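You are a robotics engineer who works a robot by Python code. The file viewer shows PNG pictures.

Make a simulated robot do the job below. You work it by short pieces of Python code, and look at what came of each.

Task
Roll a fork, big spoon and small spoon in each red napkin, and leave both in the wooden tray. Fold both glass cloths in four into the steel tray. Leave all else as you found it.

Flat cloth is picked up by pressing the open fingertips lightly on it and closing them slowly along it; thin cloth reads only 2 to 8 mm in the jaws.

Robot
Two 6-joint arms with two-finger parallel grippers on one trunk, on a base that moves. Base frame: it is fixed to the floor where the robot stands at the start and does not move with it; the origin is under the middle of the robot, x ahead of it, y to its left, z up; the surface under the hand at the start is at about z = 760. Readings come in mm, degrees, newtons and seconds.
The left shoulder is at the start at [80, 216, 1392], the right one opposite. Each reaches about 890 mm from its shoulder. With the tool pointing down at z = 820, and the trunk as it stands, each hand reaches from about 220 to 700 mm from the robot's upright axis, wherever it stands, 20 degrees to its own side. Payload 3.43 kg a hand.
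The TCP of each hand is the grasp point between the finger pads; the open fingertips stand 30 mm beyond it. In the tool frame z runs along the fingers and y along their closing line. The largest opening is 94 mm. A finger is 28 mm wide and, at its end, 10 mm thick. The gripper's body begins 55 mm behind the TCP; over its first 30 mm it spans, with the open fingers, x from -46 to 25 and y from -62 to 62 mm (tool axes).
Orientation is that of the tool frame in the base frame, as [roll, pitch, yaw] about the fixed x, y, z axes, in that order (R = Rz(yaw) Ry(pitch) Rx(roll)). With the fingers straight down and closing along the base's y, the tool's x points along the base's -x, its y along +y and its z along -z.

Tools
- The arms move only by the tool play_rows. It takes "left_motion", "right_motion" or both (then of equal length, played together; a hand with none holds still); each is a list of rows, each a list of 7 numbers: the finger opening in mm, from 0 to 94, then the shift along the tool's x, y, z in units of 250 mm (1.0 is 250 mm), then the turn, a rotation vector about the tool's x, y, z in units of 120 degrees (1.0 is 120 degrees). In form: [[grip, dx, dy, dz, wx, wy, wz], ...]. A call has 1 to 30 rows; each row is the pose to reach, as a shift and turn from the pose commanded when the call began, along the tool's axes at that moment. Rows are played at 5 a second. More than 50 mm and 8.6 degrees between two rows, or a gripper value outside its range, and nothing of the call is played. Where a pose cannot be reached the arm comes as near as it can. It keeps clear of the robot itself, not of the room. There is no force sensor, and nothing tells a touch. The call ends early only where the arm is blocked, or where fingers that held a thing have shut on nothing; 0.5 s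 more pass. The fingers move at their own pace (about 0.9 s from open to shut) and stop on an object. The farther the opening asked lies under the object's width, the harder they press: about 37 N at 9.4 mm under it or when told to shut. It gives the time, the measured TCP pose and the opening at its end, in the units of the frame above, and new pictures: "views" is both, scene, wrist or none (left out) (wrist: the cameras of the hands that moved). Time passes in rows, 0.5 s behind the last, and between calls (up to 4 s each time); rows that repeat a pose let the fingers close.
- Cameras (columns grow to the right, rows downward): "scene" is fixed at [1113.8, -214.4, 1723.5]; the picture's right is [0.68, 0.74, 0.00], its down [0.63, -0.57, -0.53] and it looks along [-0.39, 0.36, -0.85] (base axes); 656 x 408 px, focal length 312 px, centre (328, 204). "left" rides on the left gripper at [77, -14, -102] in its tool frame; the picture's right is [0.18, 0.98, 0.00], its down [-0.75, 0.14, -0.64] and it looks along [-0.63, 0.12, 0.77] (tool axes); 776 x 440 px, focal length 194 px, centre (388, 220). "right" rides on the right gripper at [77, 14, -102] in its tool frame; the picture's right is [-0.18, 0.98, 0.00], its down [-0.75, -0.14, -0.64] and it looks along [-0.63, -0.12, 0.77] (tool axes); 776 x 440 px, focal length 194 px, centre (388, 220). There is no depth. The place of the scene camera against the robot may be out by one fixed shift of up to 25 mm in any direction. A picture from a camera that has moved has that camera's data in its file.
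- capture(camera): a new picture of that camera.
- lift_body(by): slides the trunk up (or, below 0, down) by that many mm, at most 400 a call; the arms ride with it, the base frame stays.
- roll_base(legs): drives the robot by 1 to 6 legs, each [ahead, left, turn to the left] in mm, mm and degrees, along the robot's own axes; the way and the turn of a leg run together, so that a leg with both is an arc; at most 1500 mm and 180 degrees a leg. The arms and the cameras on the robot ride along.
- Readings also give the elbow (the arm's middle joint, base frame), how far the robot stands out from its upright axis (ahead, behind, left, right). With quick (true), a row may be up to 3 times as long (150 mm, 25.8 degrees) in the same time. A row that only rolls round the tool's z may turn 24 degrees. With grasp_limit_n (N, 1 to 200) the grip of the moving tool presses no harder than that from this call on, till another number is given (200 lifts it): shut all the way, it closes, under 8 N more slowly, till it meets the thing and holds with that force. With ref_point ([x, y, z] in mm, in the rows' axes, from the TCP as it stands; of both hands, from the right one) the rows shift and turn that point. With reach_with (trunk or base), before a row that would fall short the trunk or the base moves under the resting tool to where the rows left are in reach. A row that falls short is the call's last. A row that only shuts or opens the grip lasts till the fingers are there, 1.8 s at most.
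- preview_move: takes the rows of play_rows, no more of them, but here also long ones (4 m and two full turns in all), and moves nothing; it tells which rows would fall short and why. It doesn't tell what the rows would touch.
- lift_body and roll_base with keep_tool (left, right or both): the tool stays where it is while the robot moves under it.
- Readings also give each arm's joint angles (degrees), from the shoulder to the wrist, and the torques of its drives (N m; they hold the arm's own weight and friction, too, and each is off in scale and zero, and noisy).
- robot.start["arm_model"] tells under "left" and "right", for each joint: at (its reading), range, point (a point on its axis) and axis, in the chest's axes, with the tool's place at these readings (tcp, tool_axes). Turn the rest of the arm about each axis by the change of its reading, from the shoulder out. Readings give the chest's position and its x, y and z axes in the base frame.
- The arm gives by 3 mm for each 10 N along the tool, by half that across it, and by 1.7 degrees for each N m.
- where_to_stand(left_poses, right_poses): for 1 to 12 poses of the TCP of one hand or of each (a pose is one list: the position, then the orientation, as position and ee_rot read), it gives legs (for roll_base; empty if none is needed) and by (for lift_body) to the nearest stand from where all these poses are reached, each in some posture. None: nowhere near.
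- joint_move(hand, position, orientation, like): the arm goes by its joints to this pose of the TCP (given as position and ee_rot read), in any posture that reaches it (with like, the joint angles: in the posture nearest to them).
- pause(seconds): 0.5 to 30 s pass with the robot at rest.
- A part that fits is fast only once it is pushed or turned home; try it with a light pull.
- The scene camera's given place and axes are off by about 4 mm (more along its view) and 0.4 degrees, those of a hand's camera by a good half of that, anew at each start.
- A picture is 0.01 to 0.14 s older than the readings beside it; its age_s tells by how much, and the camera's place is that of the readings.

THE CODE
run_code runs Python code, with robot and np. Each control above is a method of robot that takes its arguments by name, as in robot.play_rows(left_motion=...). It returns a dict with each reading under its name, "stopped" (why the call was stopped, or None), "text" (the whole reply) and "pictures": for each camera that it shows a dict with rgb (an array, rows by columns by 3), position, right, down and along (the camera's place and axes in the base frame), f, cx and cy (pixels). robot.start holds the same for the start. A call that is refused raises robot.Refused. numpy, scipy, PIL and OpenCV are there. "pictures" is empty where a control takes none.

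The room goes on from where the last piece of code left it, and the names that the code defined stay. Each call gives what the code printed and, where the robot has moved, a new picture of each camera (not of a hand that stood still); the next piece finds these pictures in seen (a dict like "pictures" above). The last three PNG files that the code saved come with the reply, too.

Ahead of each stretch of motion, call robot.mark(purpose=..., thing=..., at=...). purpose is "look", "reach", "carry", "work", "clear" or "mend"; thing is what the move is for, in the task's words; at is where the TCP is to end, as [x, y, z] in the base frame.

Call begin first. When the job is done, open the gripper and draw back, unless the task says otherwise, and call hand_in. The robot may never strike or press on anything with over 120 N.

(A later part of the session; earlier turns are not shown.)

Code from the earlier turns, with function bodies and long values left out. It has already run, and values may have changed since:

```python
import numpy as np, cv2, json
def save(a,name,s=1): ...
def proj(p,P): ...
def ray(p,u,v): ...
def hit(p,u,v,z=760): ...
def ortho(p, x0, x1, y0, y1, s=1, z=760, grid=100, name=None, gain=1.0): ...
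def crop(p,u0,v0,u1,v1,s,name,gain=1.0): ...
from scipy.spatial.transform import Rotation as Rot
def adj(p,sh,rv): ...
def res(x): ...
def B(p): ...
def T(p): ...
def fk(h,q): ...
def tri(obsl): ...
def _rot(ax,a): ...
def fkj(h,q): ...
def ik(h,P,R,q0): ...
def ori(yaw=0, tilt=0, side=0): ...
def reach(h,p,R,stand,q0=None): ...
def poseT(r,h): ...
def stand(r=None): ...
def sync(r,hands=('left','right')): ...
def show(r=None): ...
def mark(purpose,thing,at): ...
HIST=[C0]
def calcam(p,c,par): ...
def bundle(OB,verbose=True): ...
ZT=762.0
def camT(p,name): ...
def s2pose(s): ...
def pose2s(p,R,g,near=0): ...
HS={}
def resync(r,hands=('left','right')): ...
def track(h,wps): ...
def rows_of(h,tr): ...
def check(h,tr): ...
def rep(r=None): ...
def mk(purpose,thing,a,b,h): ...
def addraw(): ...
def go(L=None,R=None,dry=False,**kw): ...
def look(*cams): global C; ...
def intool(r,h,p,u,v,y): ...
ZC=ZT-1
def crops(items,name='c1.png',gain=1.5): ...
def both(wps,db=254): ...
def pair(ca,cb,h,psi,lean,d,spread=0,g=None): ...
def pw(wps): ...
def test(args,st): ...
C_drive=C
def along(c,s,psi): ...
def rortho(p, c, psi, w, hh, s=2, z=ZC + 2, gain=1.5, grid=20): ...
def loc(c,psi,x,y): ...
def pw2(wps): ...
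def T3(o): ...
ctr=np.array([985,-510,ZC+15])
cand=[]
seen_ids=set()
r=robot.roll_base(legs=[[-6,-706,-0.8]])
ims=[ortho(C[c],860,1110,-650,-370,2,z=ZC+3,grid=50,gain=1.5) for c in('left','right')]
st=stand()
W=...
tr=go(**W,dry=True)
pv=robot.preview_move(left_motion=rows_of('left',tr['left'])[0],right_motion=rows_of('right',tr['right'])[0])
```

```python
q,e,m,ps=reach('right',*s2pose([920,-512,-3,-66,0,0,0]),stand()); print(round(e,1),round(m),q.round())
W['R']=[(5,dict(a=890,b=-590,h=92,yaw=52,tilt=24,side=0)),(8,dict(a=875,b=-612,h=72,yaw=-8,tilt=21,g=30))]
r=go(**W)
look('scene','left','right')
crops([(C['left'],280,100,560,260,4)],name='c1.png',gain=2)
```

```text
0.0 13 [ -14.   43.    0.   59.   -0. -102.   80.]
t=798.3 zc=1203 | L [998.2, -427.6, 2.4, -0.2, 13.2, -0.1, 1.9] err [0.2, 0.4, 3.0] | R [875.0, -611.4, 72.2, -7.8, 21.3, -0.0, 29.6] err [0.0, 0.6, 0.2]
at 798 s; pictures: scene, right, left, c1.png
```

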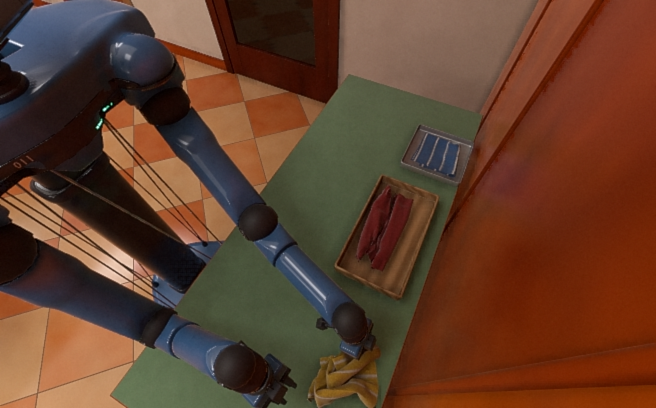

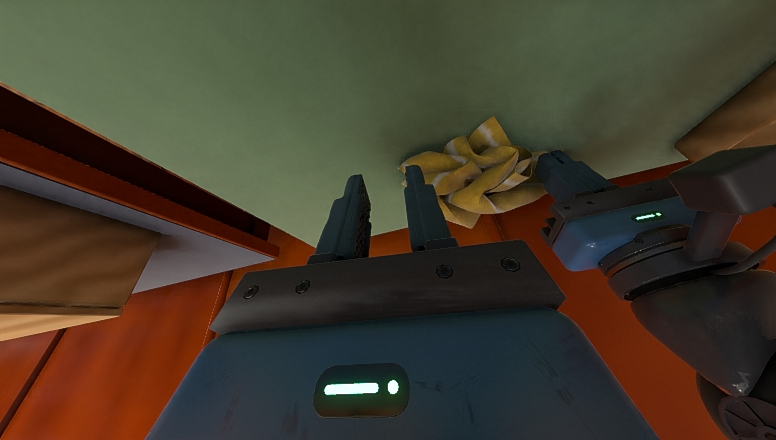

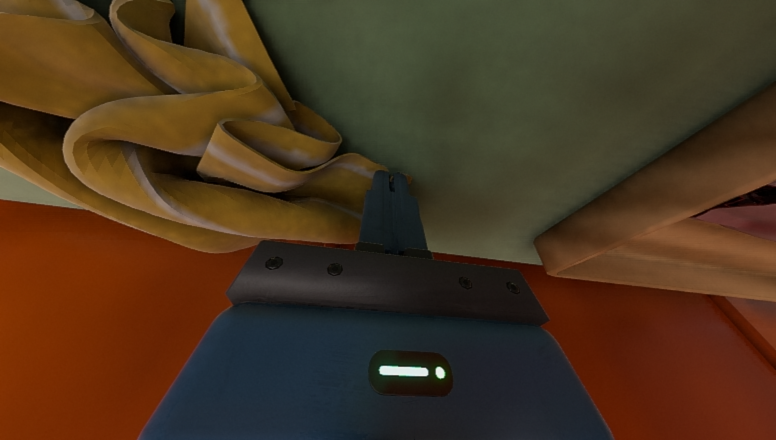

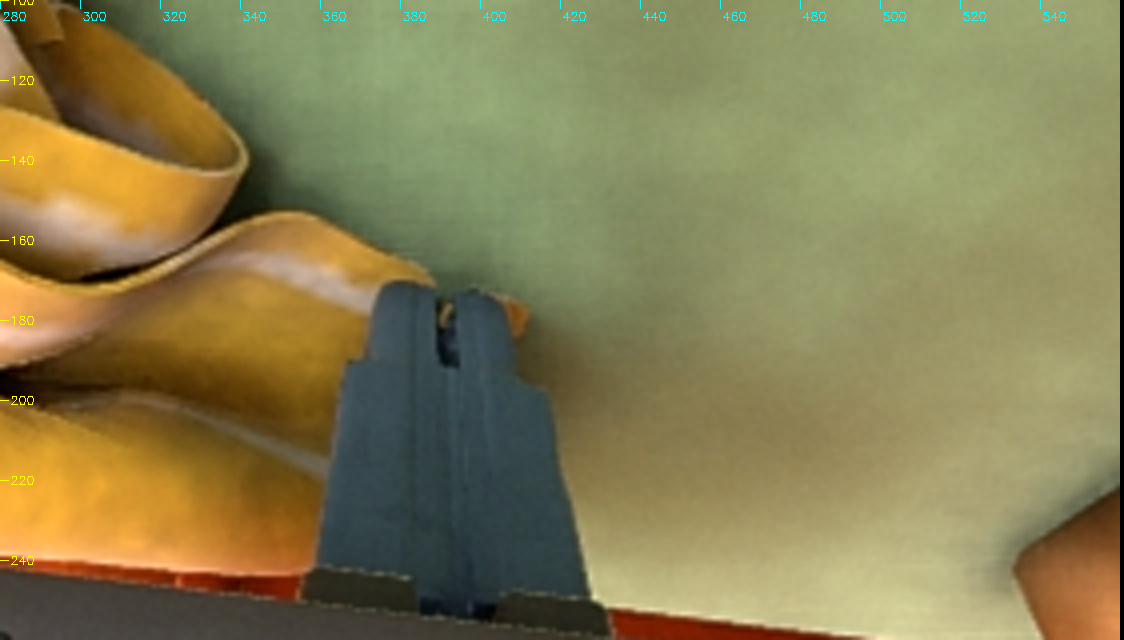

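```python
mk('work','yellow glass cloth: draw its edge out; right hand to the second corner',950,-295,85)
W=dict(L=[(2,dict(a=992,b=-412,h=30,tilt=14)),(3,dict(a=968,b=-345,h=70,tilt=18)),(3,dict(a=948,b=-300,h=85,tilt=21))],
       R=[(3,dict(a=880,b=-596,h=70,yaw=-28,tilt=20)),(5,dict(a=895,b=-530,h=55,yaw=-62,tilt=14))])
tr=go(**W,dry=True)
pv=robot.preview_move(left_motion=rows_of('left',tr['left'])[0],right_motion=rows_of('right',tr['right'])[0]); print(pv['text'][:600])
if 'every row' in pv['text']:
    r=go(**W)
    look('scene','left','right')
    ims=[ortho(C[c],860,1110,-650,-370,2,z=ZC+3,grid=50,gain=1.5) for c in('scene','left','right')]
    save(np.hstack(ims),'o.png')
```

```text
left rows 8 step [31.   1.5] margin ((np.float64(13.1), 7, array([  -8.,   35.,    0.,   88.,   -3., -102.,    8.])), 164)
right rows 8 step [17.8  8.4] margin ((np.float64(7.2), 5, array([ -12.,   29.,    0.,   95.,   -3., -108.,   62.])), 124)
every row is in reach
t=800.5 zc=1203 | L [947.8, -299.2, 85.1, -0.0, 21.1, -0.1, 1.9] err [-0.2, 0.8, 0.1] | R [895.7, -529.5, 54.8, -62.3, 14.0, -0.1, 29.6] err [0.7, 0.5, -0.2]
at 801 s; pictures: scene, right, left, o.png
```

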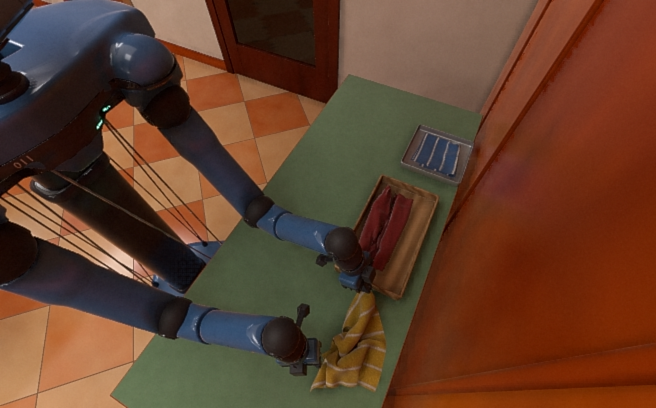

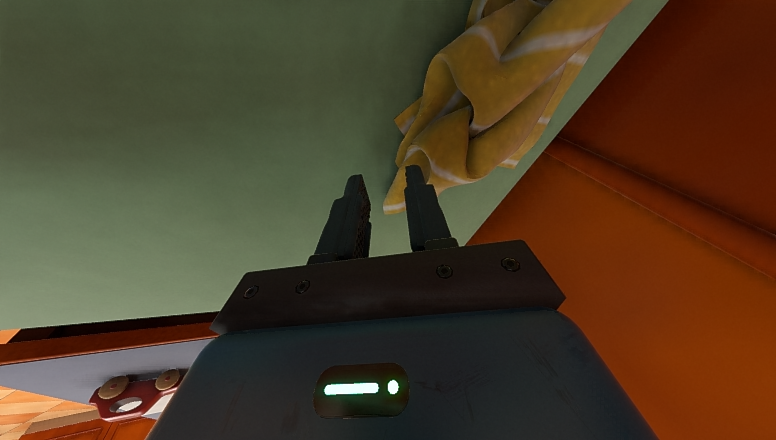

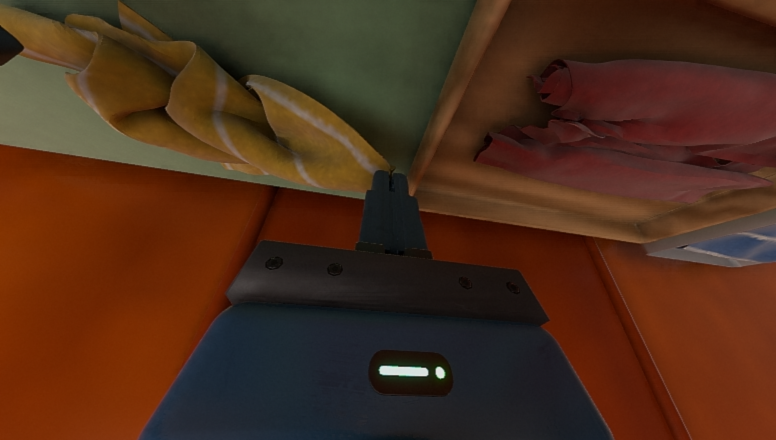

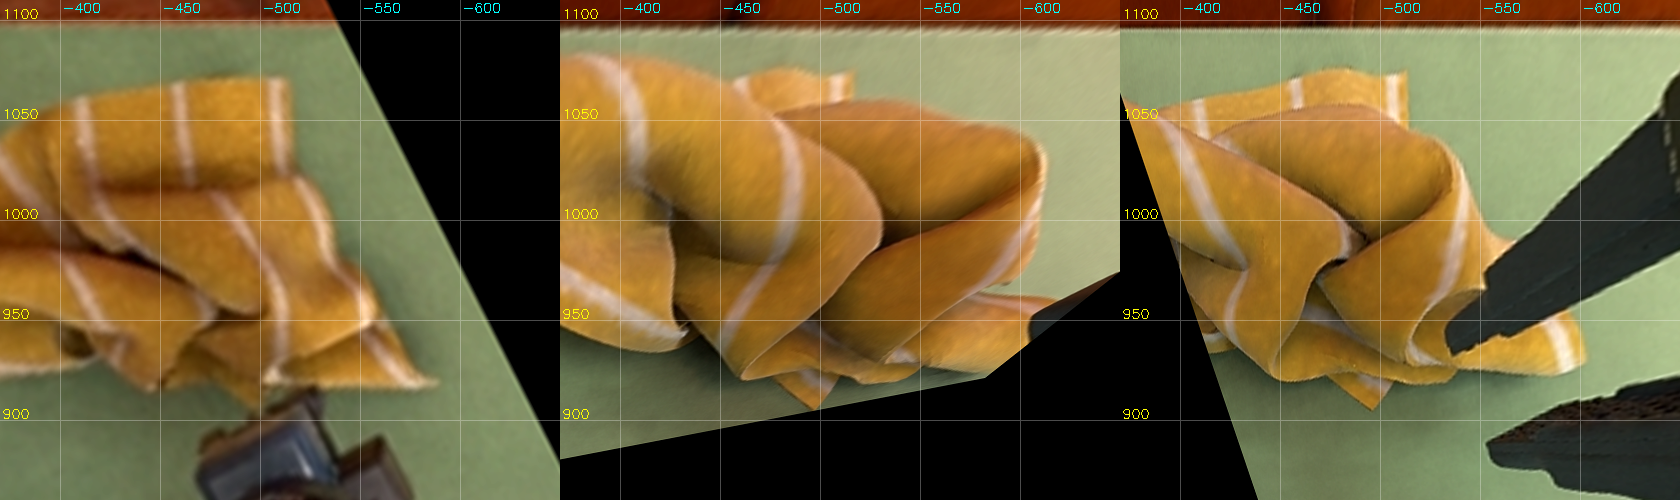

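```python
crops([(C['right'],360,0,640,230,4)],name='c1.png',gain=2.2)
crops([(C['left'],0,0,420,220,3)],name='c2.png',gain=2.6)
crops([(C['scene'],295,280,400,405,7)],name='c3.png',gain=1.6)
```

```text
at 801 s; pictures: c1.png, c2.png, c3.png
```

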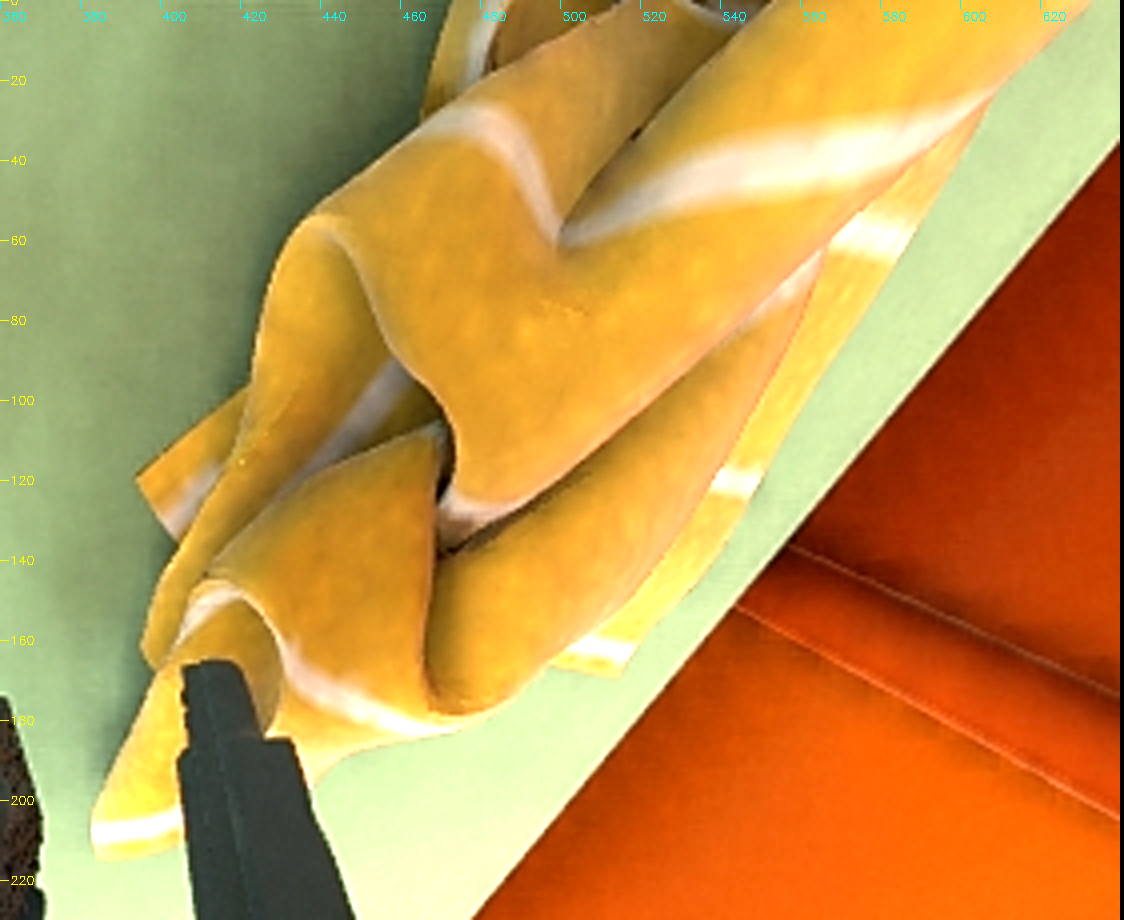

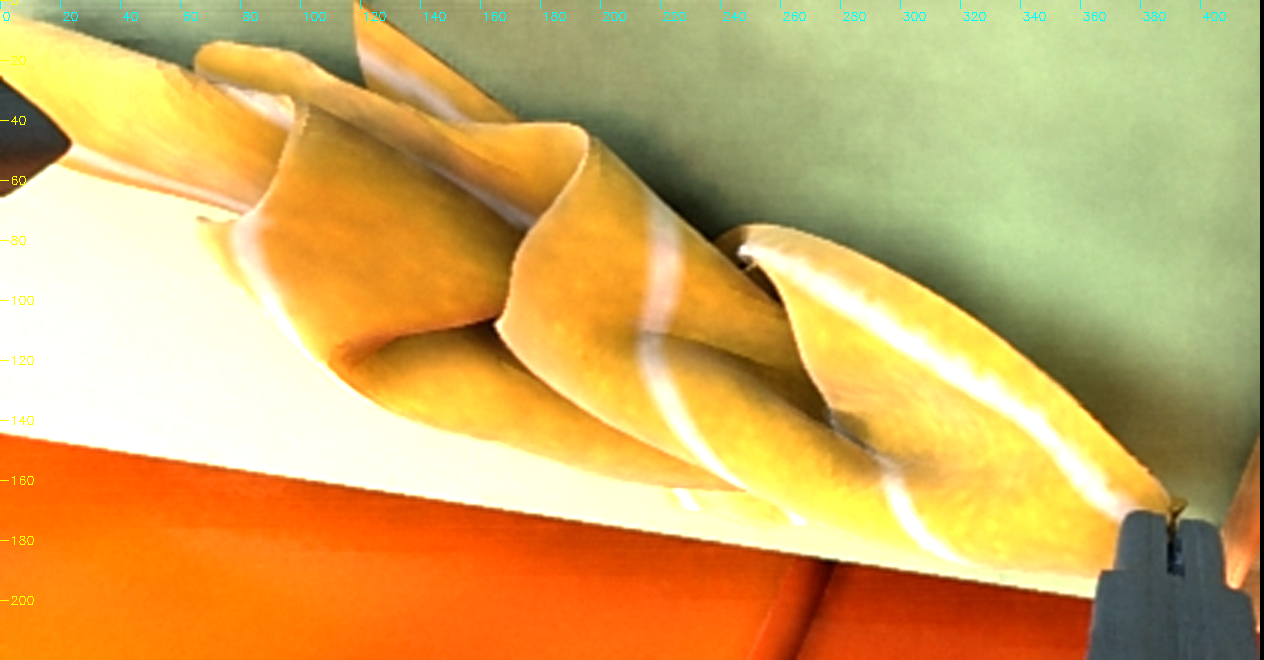

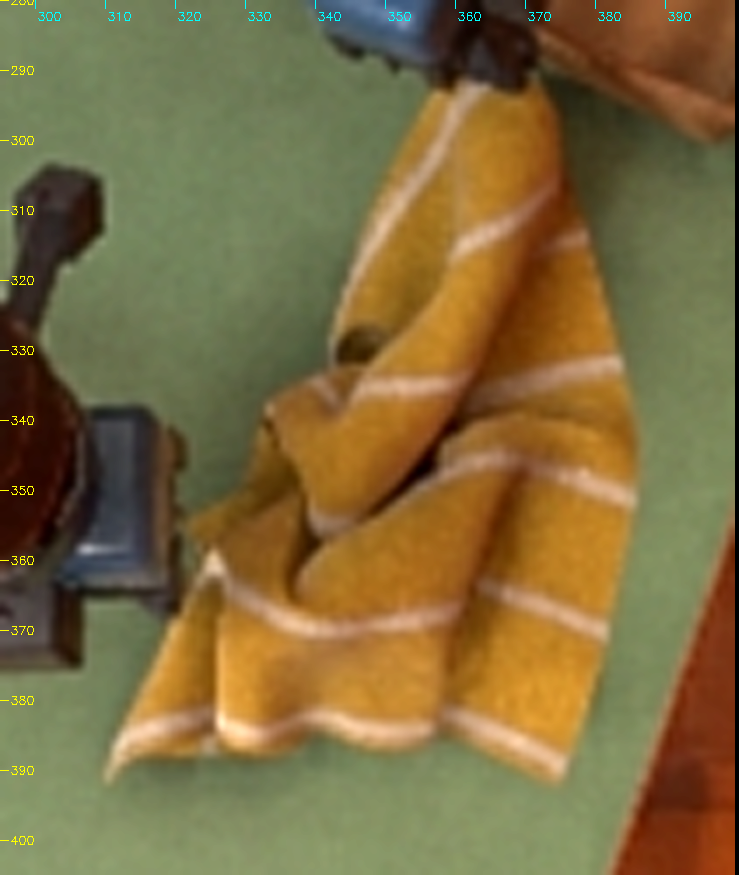

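```python
mk('reach','yellow glass cloth, its far corner',1063,-487,2)
W=dict(R=[(3,dict(a=935,b=-520,h=88,yaw=-42,tilt=20)),(4,dict(a=1025,b=-494,h=78,yaw=-8,tilt=25,g=34)),(3,dict(a=1056,b=-487,h=26,yaw=0,tilt=25)),(2,dict(a=1063,h=8)),(2,dict(h=2.4)),(1,dict(h=2.4)),(4,dict(g=0))],
       L=[(7,dict(a=955,b=-316,h=80,yaw=-45,tilt=20))])
tr=go(**W,dry=True)
pv=robot.preview_move(left_motion=rows_of('left',tr['left'])[0],right_motion=rows_of('right',tr['right'])[0]); print(pv['text'][:600])
if 'every row' in pv['text']:
    r=go(**W)
    look('scene','left','right')
    crops([(C['right'],260,80,560,260,4)],name='c1.png',gain=2)
```

```text
left rows 20 step [3.  7.4] margin ((np.float64(13.1), 0, array([  -9.,   35.,    0.,   88.,   -3., -102.,    4.])), 164)
right rows 20 step [24.4  7.9] margin ((np.float64(8.0), 0, array([ -14.,   32.,    0.,   90.,   -4., -107.,   69.])), 154)
every row is in reach
t=807.2 zc=1203 | L [955.0, -315.0, 79.6, -44.8, 20.3, -0.1, 1.9] err [0.0, 1.0, -0.4] | R [1064.4, -486.4, 5.1, 0.1, 25.4, -0.0, 2.2] err [1.4, 0.6, 2.7]
at 807 s; pictures: scene, right, left, c1.png
```

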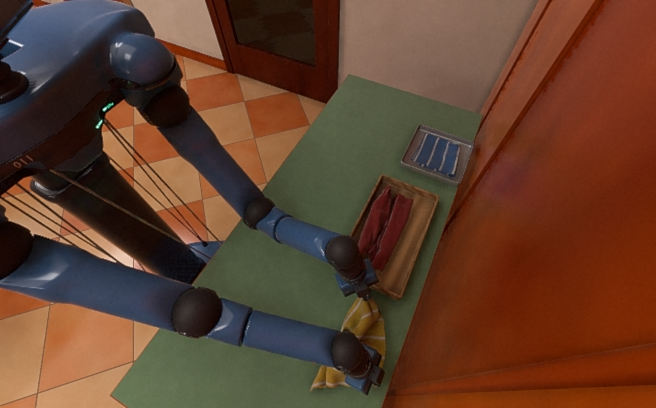

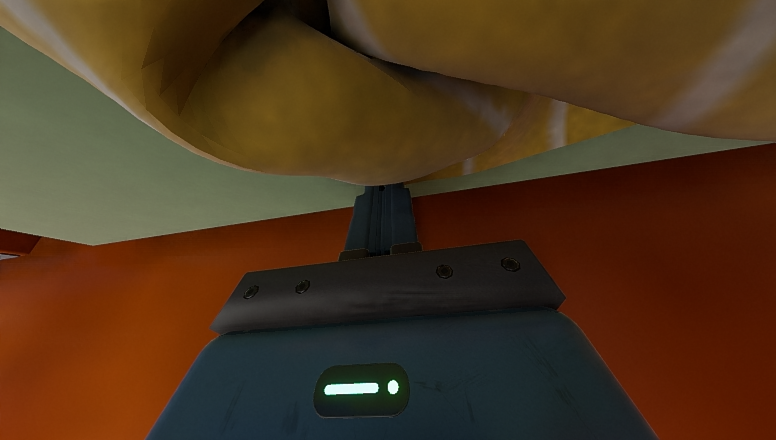

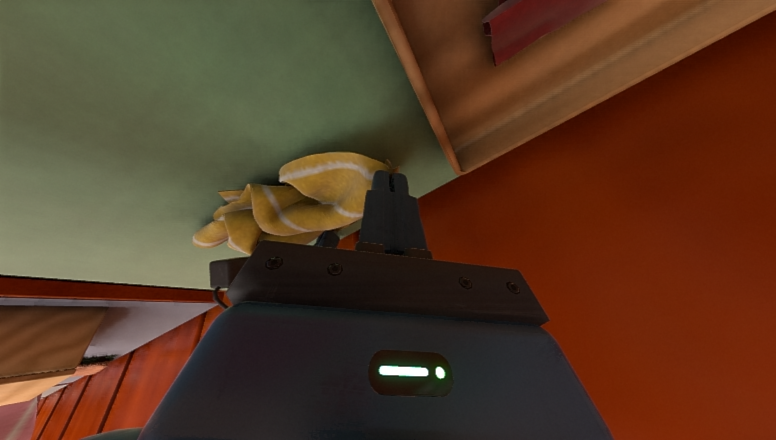

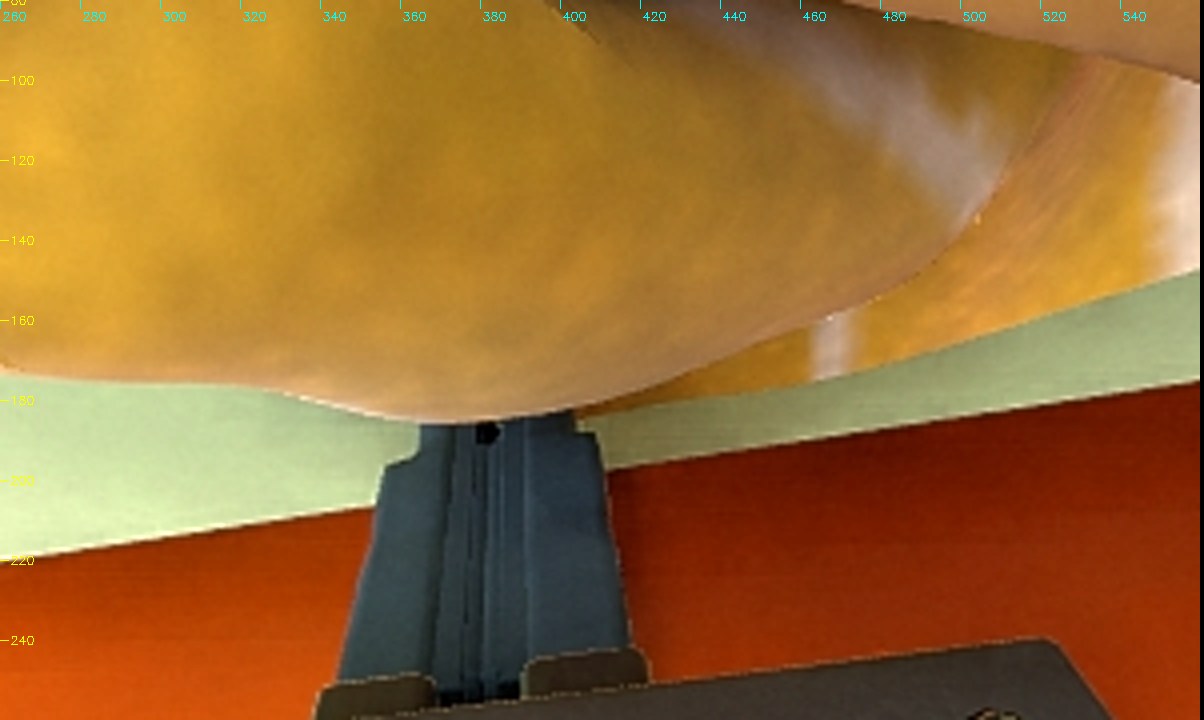

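```python
def hp(c,psi,s,y,h,lean,yaw,side=0,g=None):
    # one hand: s along heading psi, y to the left of it
    Rz=Rot.from_euler('z',psi,degrees=True).as_matrix(); Rm=Rz@ori(yaw,lean,side)
    a,b=loc(c,psi,s,y); t=np.array([a,b,ZT+h]); st_=pose2s(t-30*Rm[:,2],Rm,0,yaw+psi)
    d=dict(a=st_[0],b=st_[1],h=st_[2],yaw=st_[3],tilt=st_[4],side=st_[5])
    if g is not None: d['g']=g
    return d
def mg(hd,d,st):
    q,e,m,ps=reach(hd,*s2pose([d['a'],d['b'],d['h'],d['yaw'],d['tilt'],d['side'],0]),st)
    return (-round(e) if e>2 else round(m))
for psi in (-30,):
  for c in ((640,-470),(670,-470)):
    for a0,zc in ((265,1392),(265,1450),(225,1392),(190,1392),(225,1450)):
        st=(a0,-435,0,zc); o=[]
        for s,h,lL,lR in((185,320,48,48),(90,230,42,42),(-5,150,32,32),(60,80,20,25),(125,0,0,22)):
            o.append((mg('left',hp(c,psi,s,140,h,lL,-90),st),mg('right',hp(c,psi,s,-128,h+8,lR,0),st)))
        cc=loc(c,psi,82,0); p=pair(cc[0],cc[1],-2,psi+90,0,145,3)
        o.append((mg('left',p['left'],st),mg('right',p['right'],st)))
        print(psi,c,a0,zc,o)
```

```text
-30 (640, -470) 265 1392 [(31, 4), (24, 5), (22, 11), (32, 25), (35, 42), (28, 27)]
-30 (640, -470) 265 1450 [(37, 10), (32, 14), (32, 21), (43, 35), (17, 53), (40, 34)]
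-30 (640, -470) 225 1392 [(33, 10), (31, 10), (28, 14), (33, 29), (28, 42), (30, 31)]
-30 (640, -470) 190 1392 [(36, 16), (36, 15), (34, 18), (35, 29), (-17, 43), (32, 32)]
-30 (640, -470) 225 1450 [(43, 16), (38, 18), (37, 24), (44, 39), (-26, 53), (41, 33)]
-30 (670, -470) 265 1392 [(32, 9), (29, 9), (27, 13), (33, 28), (35, 42), (29, 30)]
-30 (670, -470) 265 1450 [(42, 15), (37, 17), (36, 23), (44, 38), (-19, 53), (41, 33)]
-30 (670, -470) 225 1392 [(35, 15), (36, 14), (33, 17), (35, 29), (-13, 43), (31, 32)]
-30 (670, -470) 190 1392 [(39, 20), (37, 19), (34, 20), (37, 30), (-36, 43), (34, 21)]
-30 (670, -470) 225 1450 [(44, 21), (44, 22), (42, 27), (45, 39), (-44, 53), (44, -7)]
at 807 s; pictures: none, as the robot has not moved
```

```python
mk('work','yellow glass cloth: lift it by two corners so that it hangs open',935,-465,335)
c0=(940,-468)
W=dict(R=[(2,dict(a=1056,b=-495,h=40,tilt=27)),(5,hp(c0,16,0,-122,128,36,0))],
       L=[(2,dict(a=945,b=-320,h=88,yaw=-53,tilt=24)),(5,hp(c0,16,0,134,120,36,-90))])
tr=go(**W,dry=True)
r=go(**W)
r=robot.lift_body(by=217); print(r['stopped']); resync(r); print(stand(),HS, r['left_grip_width'], r['right_grip_width'])
look('scene','left','right')
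crops([(C['scene'],250,200,420,400,4)],name='c1.png',gain=1.6)
```

```text
left rows 7 step [14.8  6.7] margin ((np.float64(14.6), 0, array([ -10.,   35.,    0.,   87.,   -4., -100.,  -39.])), 130)
right rows 7 step [39.4  5.1] margin ((np.float64(22.9), 6, array([ -4.,  32.,   0.,  95.,   8., -92., -10.])), 154)
t=809.3 zc=1203 | L [903.3, -338.2, 119.5, -70.5, 34.6, 11.3, 1.9] err [0.3, 1.0, -0.5] | R [974.2, -584.4, 127.9, 19.5, 34.4, 11.0, 2.2] err [0.6, 0.9, -0.1]
None
(np.float64(265.1724310379231), np.float64(-433.7209492489818), np.float64(-0.4465553143688847), np.float64(1419.6)) {'left': array([ 903.82, -338.28,  335.39,  -70.51,   34.63,   11.27,    0.  ]), 'right': array([ 974.46, -584.59,  343.5 ,   19.45,   34.38,   11.03,    0.  ])} 1.9 2.2
at 813 s; pictures: scene, right, left, c1.png
```

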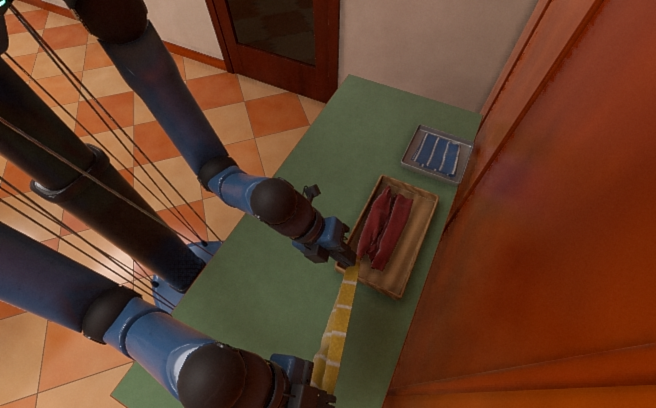

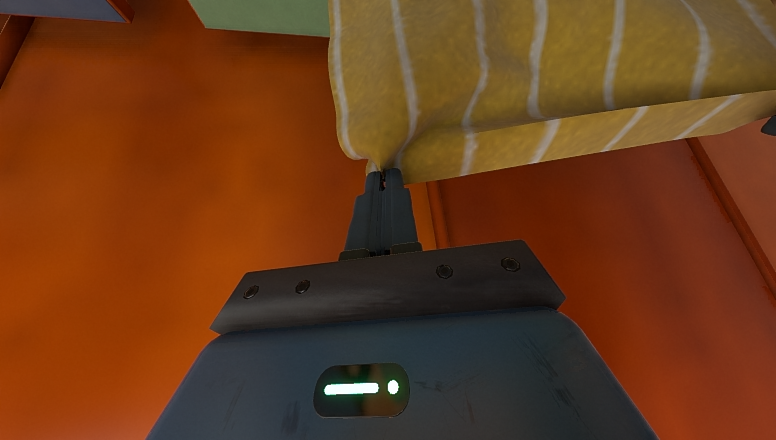

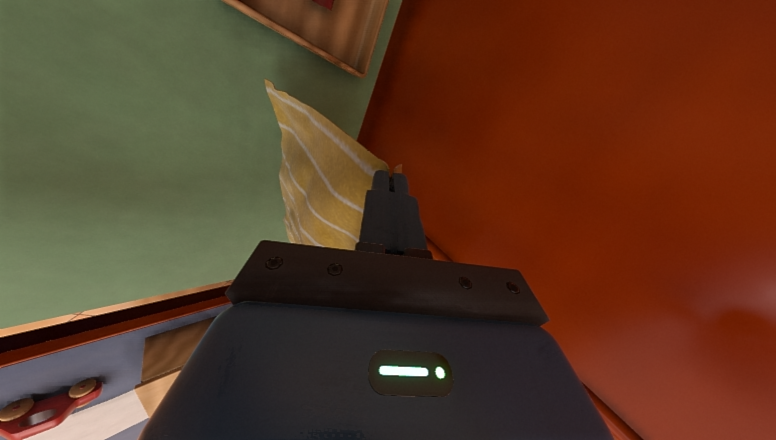

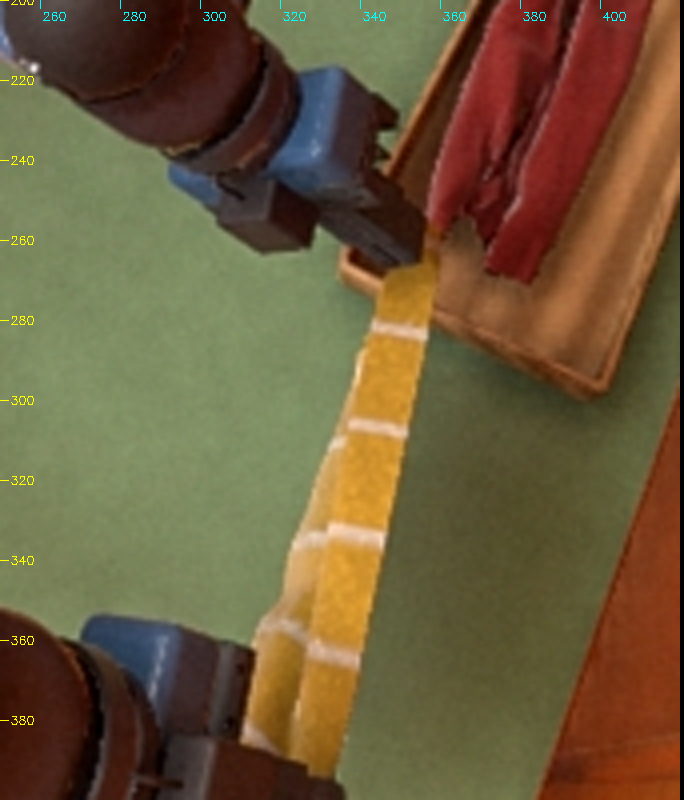

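```python
cY=(655,-470); psY=-30
mk('work','yellow glass cloth: first fold, lay the lower half',cY[0],cY[1],125)
def dr(wps):
    L=[];R=[]
    for n,c,psi,s,h,lL,lR in wps:
        L.append((n,hp(c,psi,s,138,h,lL,-90))); R.append((n,hp(c,psi,s,-122,h+10,lR,0)))
    return dict(L=L,R=R)
W=dr([(4,(900,-545),-8,0,328,42,44),(3,cY,psY,205,310,45,48),(2,cY,psY,165,272,44,46),(2,cY,psY,112,224,41,43),(3,cY,psY,50,168,36,38),(3,cY,psY,2,126,30,32)])
tr=go(**W,dry=True)
pv=robot.preview_move(left_motion=rows_of('left',tr['left'])[0],right_motion=rows_of('right',tr['right'])[0]); print(pv['text'][:600])
if 'every row' in pv['text']:
    r=go(**W)
    look('scene','left','right')
    save(np.hstack([rortho(C[c],loc(cY,psY,80,0),psY,200,150,1.35,z=ZC+1) for c in('scene','left','right')]),'o.png')
```

```text
left rows 18 step [35.   7.3] margin ((np.float64(17.5), 0, array([-20.,  25.,   0., 106., -19., -98., -66.])), 294)
right rows 18 step [36.3  7.4] margin ((np.float64(12.2), 8, array([-15.,  -6.,   0., 135., -31., -91.,  33.])), 293)
every row is in reach
t=817.2 zc=1420 | L [724.6, -351.6, 127.6, -123.8, 25.4, -16.4, 1.9] err [-1.2, -0.1, 1.6] | R [595.9, -575.9, 136.6, -34.4, 27.7, -17.3, 2.2] err [0.2, 0.7, 0.6]
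at 817 s; pictures: scene, right, left, o.png
```

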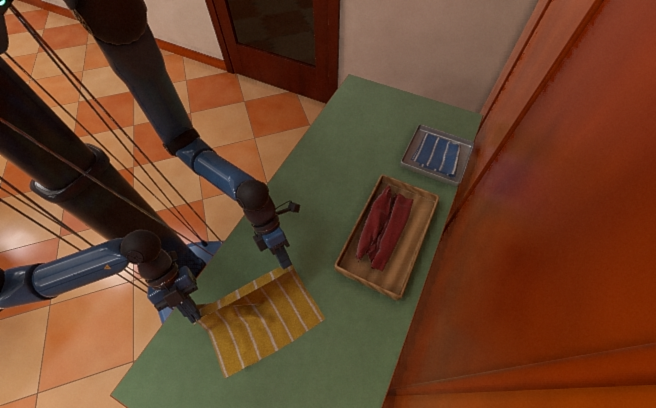

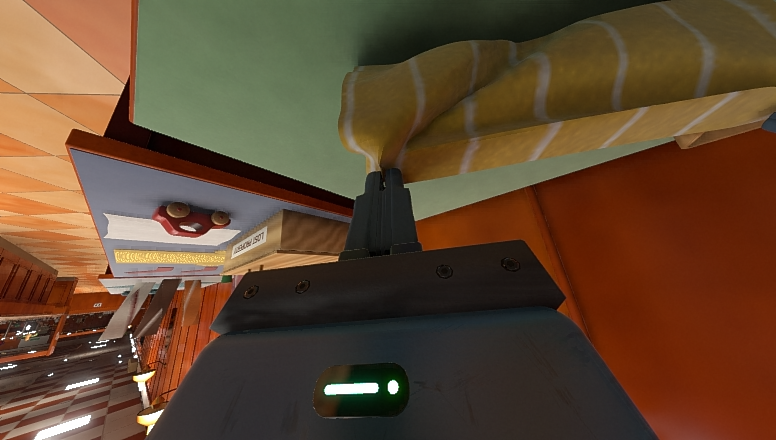

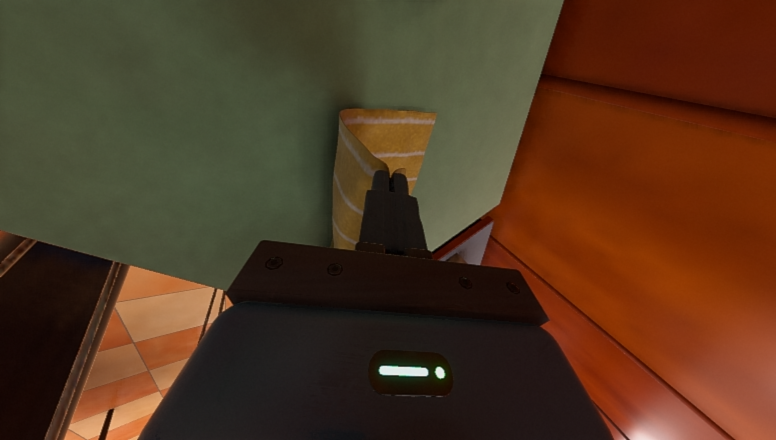

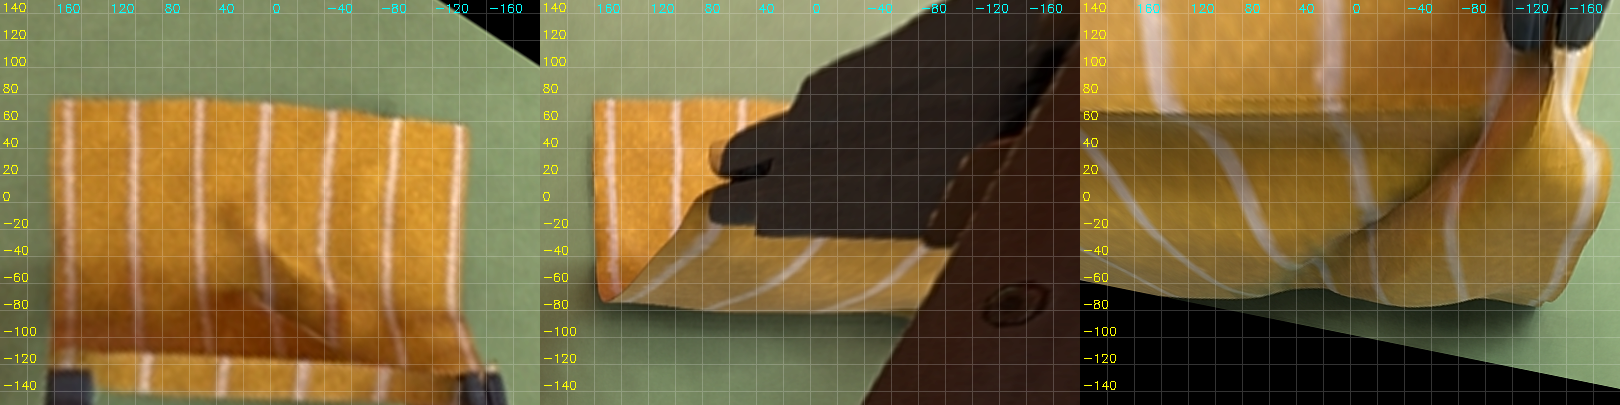

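```python
mk('work','yellow glass cloth: first fold, lay the held edge over',*loc(cY,psY,110,15),5)
L=[(2,hp(cY,psY,14,141,106,26,-90)),(2,hp(cY,psY,48,142,84,19,-90)),(2,hp(cY,psY,80,143,48,10,-90,-2)),(3,hp(cY,psY,100,143,9,0,-90,-4))]
R=[(2,hp(cY,psY,14,-113,124,30,0)),(2,hp(cY,psY,55,-110,100,27,0)),(2,hp(cY,psY,94,-108,58,24,0)),(3,hp(cY,psY,119,-107,14,20,0))]
tr=go(L=L,R=R,dry=True)
r=go(L=L,R=R)
look('scene','left','right')
save(np.hstack([rortho(C[c],loc(cY,psY,80,0),psY,190,120,1.4,z=ZC+2) for c in('scene','left','right')]),'o.png')
crops([(C['scene'],190,255,340,390,7)],name='c1.png',gain=1.5)
```

```text
left rows 9 step [26.2  4.6] margin ((np.float64(34.2), 5, array([ -18.,   14.,    0.,   76.,    4.,  -81., -102.])), 294)
right rows 9 step [30.   1.6] margin ((np.float64(22.5), 0, array([-42., -24.,   0., 124., -29., -89.,  69.])), 294)
t=819.7 zc=1420 | L [811.3, -396.4, 10.3, -119.7, -2.1, -3.5, 1.9] err [-1.8, -0.2, 1.3] | R [704.6, -621.5, 15.0, -31.4, 17.4, -10.0, 2.2] err [0.1, 0.6, 1.0]
at 820 s; pictures: scene, right, left, o.png, c1.png
```

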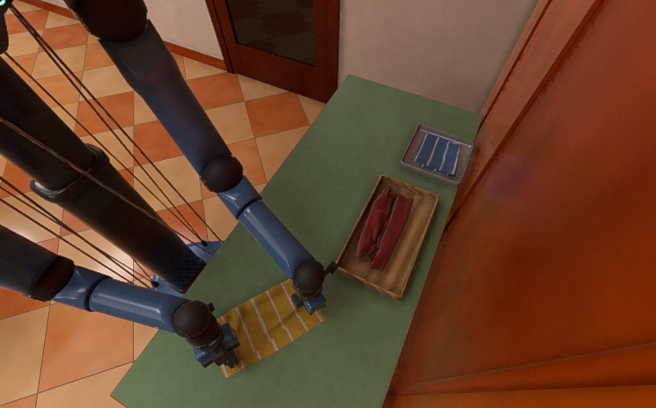

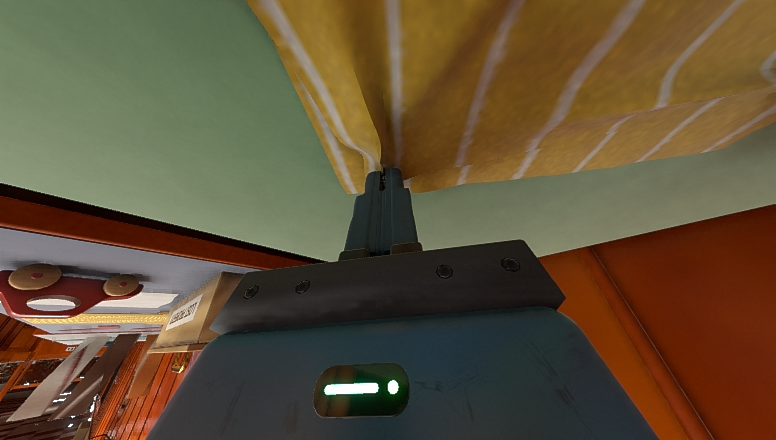

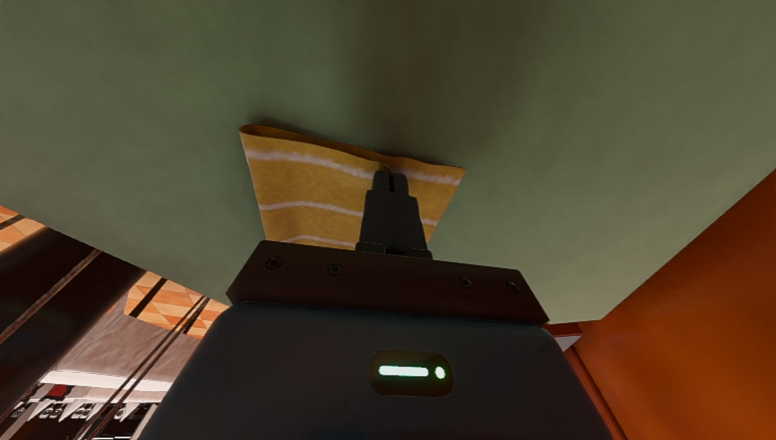

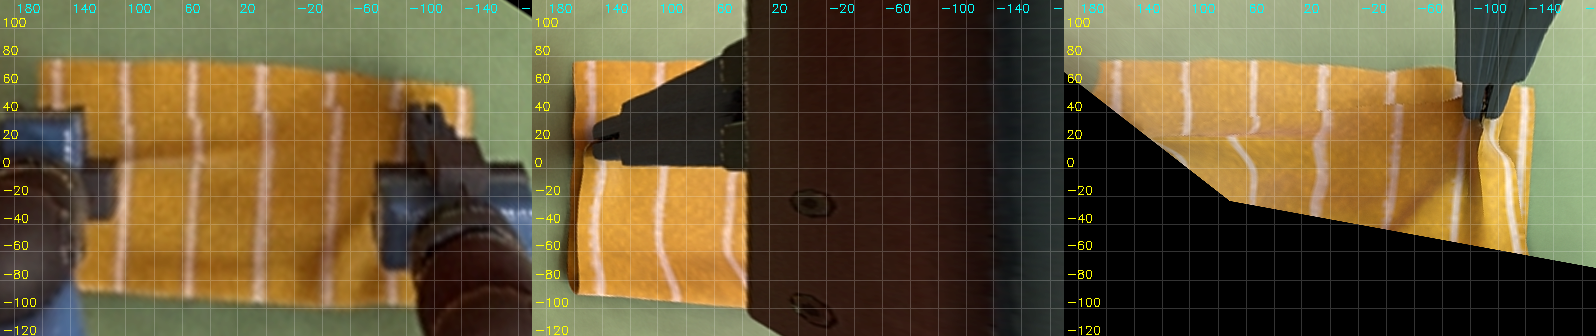

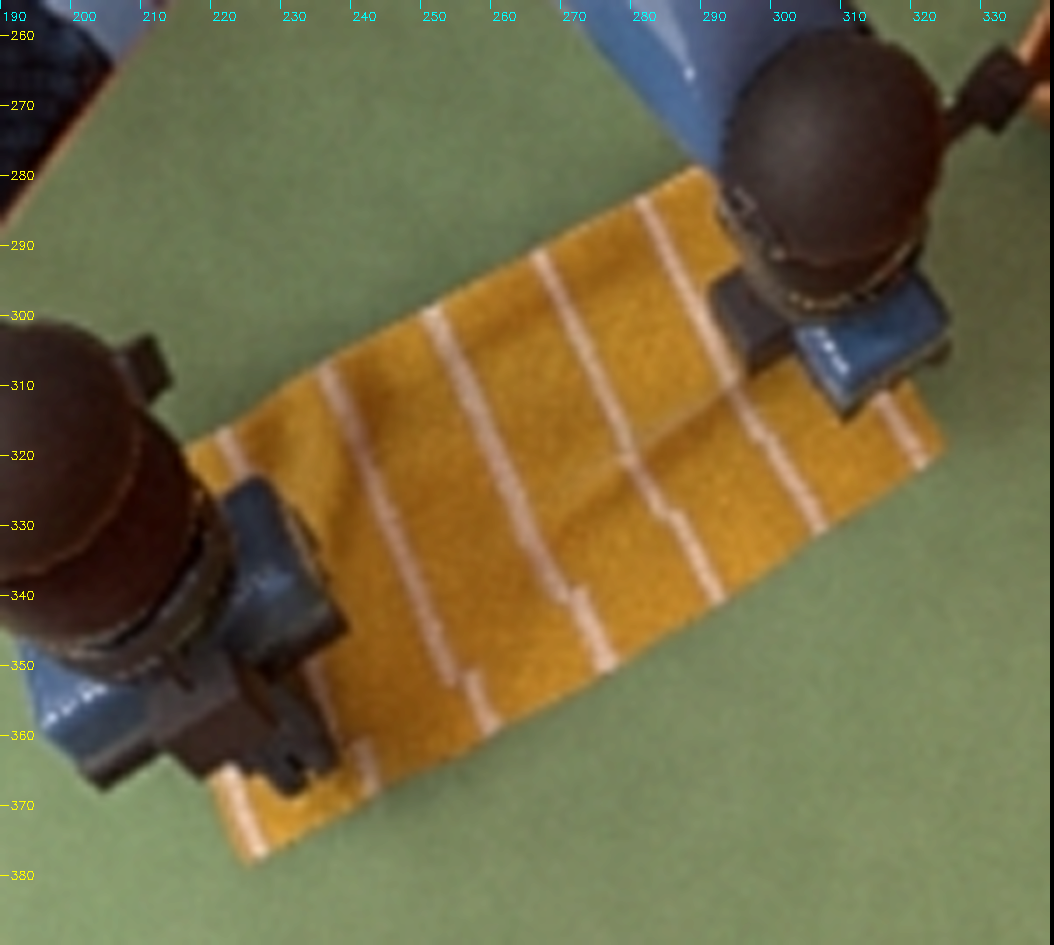

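```python
mk('clear','yellow glass cloth, folded once: smooth the pinches out and let go',*loc(cY,psY,110,15),45)
L=[(2,hp(cY,psY,103,145,-1.2,0,-90,-4)),(1,dict(g=10)),(4,hp(cY,psY,120,145,-1.2,0,-90,-4,36)),(1,dict(g=36)),(3,hp(cY,psY,116,143,45,6,-90,-2))]
R=[(2,hp(cY,psY,122,-107,3.6,20,0)),(1,dict(g=10)),(4,hp(cY,psY,122,-124,3.6,20,0,0,36)),(1,dict(g=36)),(3,hp(cY,psY,116,-124,48,16,0))]
r=go(L=L,R=R)
look('scene','left','right')
save(np.hstack([rortho(C[c],loc(cY,psY,80,0),psY,190,120,1.4,z=ZC+2) for c in('scene','left','right')]),'o.png')
crops([(C['scene'],190,255,340,390,7)],name='c1.png',gain=1.5)
```

```text
t=827.3 zc=1420 | L [825.6, -404.2, 46.8, -120.1, 4.1, -4.8, 35.9] err [-1.3, -0.1, 1.8] | R [693.6, -634.2, 48.4, -30.8, 13.9, -7.7, 36.3] err [0.2, 1.2, 0.4]
at 827 s; pictures: scene, right, left, o.png, c1.png
```

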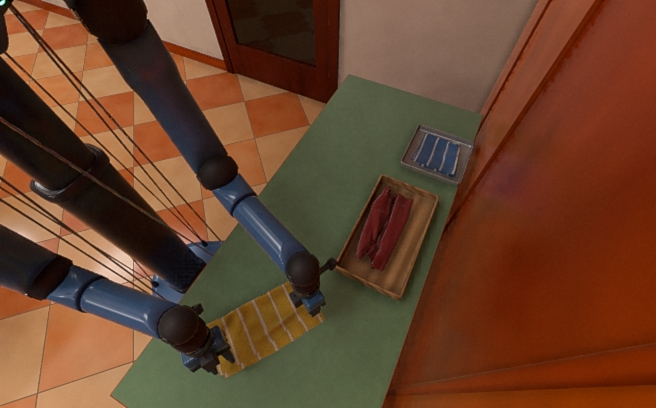

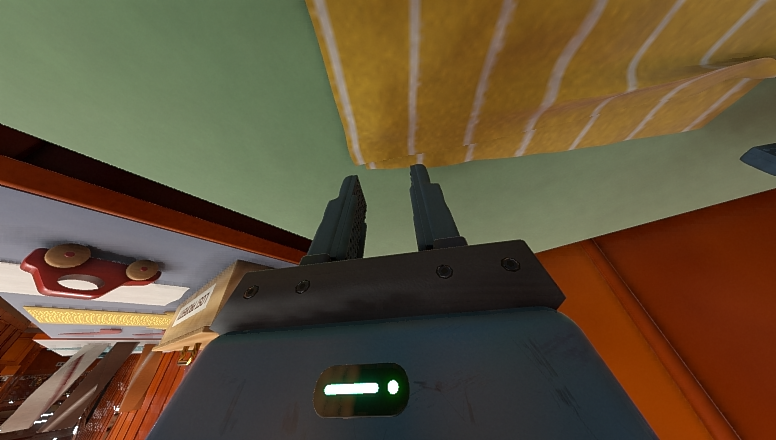

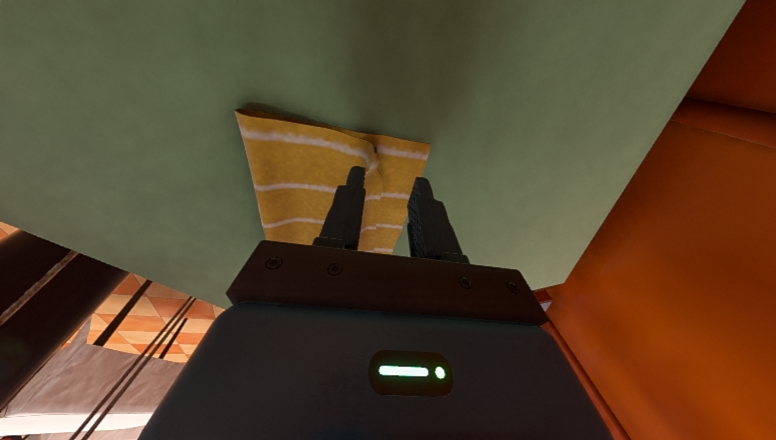

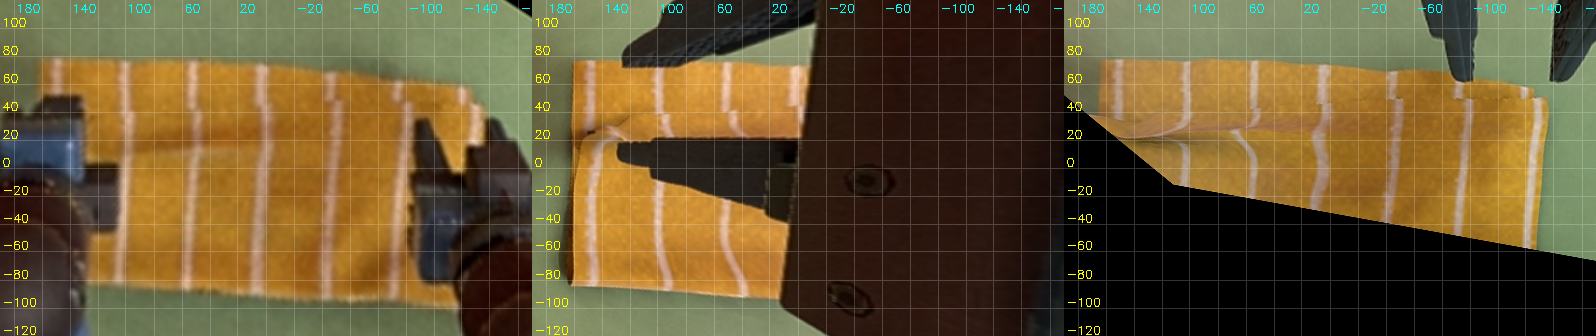

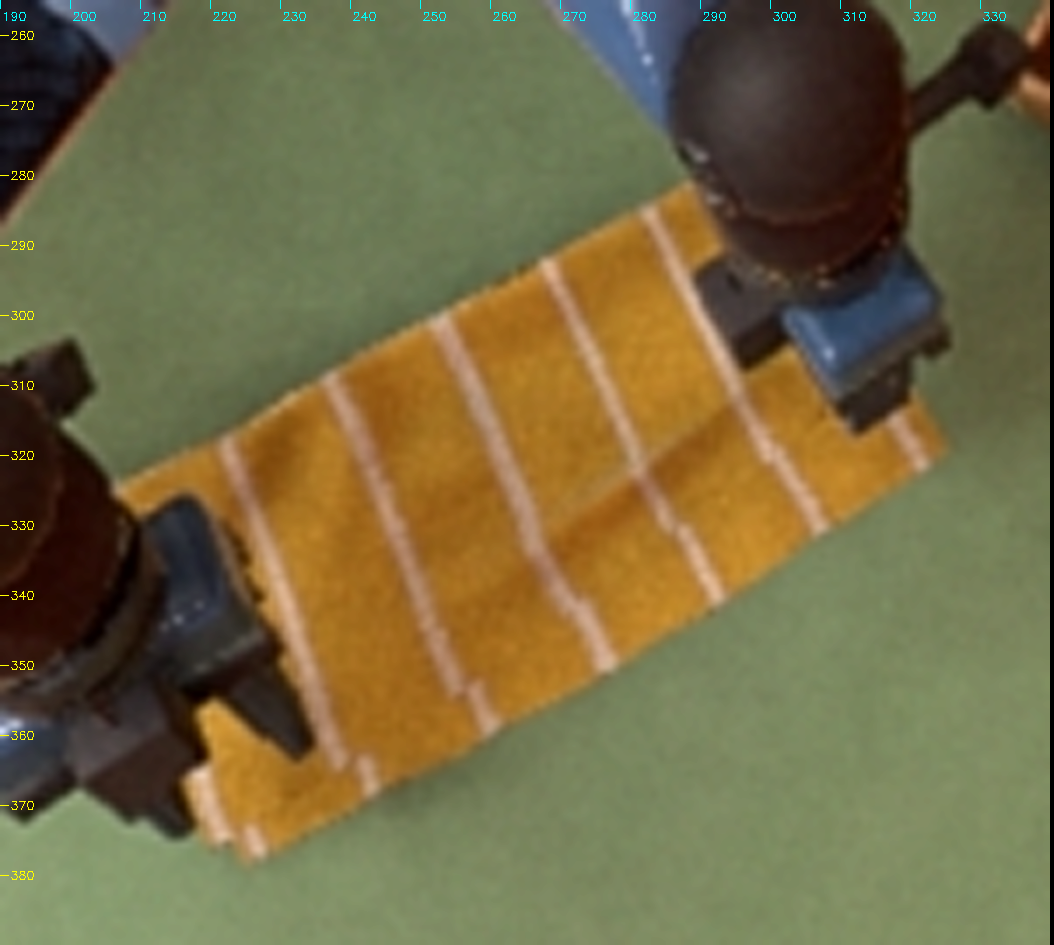

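```python
crops([(C['left'],320,110,450,230,8)],name='c1.png',gain=2.0)
crops([(C['right'],600,20,776,150,6)],name='c2.png',gain=2.0)
def inv(P): 
    d=np.array(P[:2])-np.array(cY); cs,sn=np.cos(np.radians(psY)),np.sin(np.radians(psY)); return np.round([cs*d[0]+sn*d[1],-sn*d[0]+cs*d[1],P[2]-ZC],1)
print(inv(C['left']['position']),inv(C['right']['position']))
```

```text
[ 85.2 221.7 176.1] [   9.  -109.9  154.5]
at 827 s; pictures: c1.png, c2.png
```

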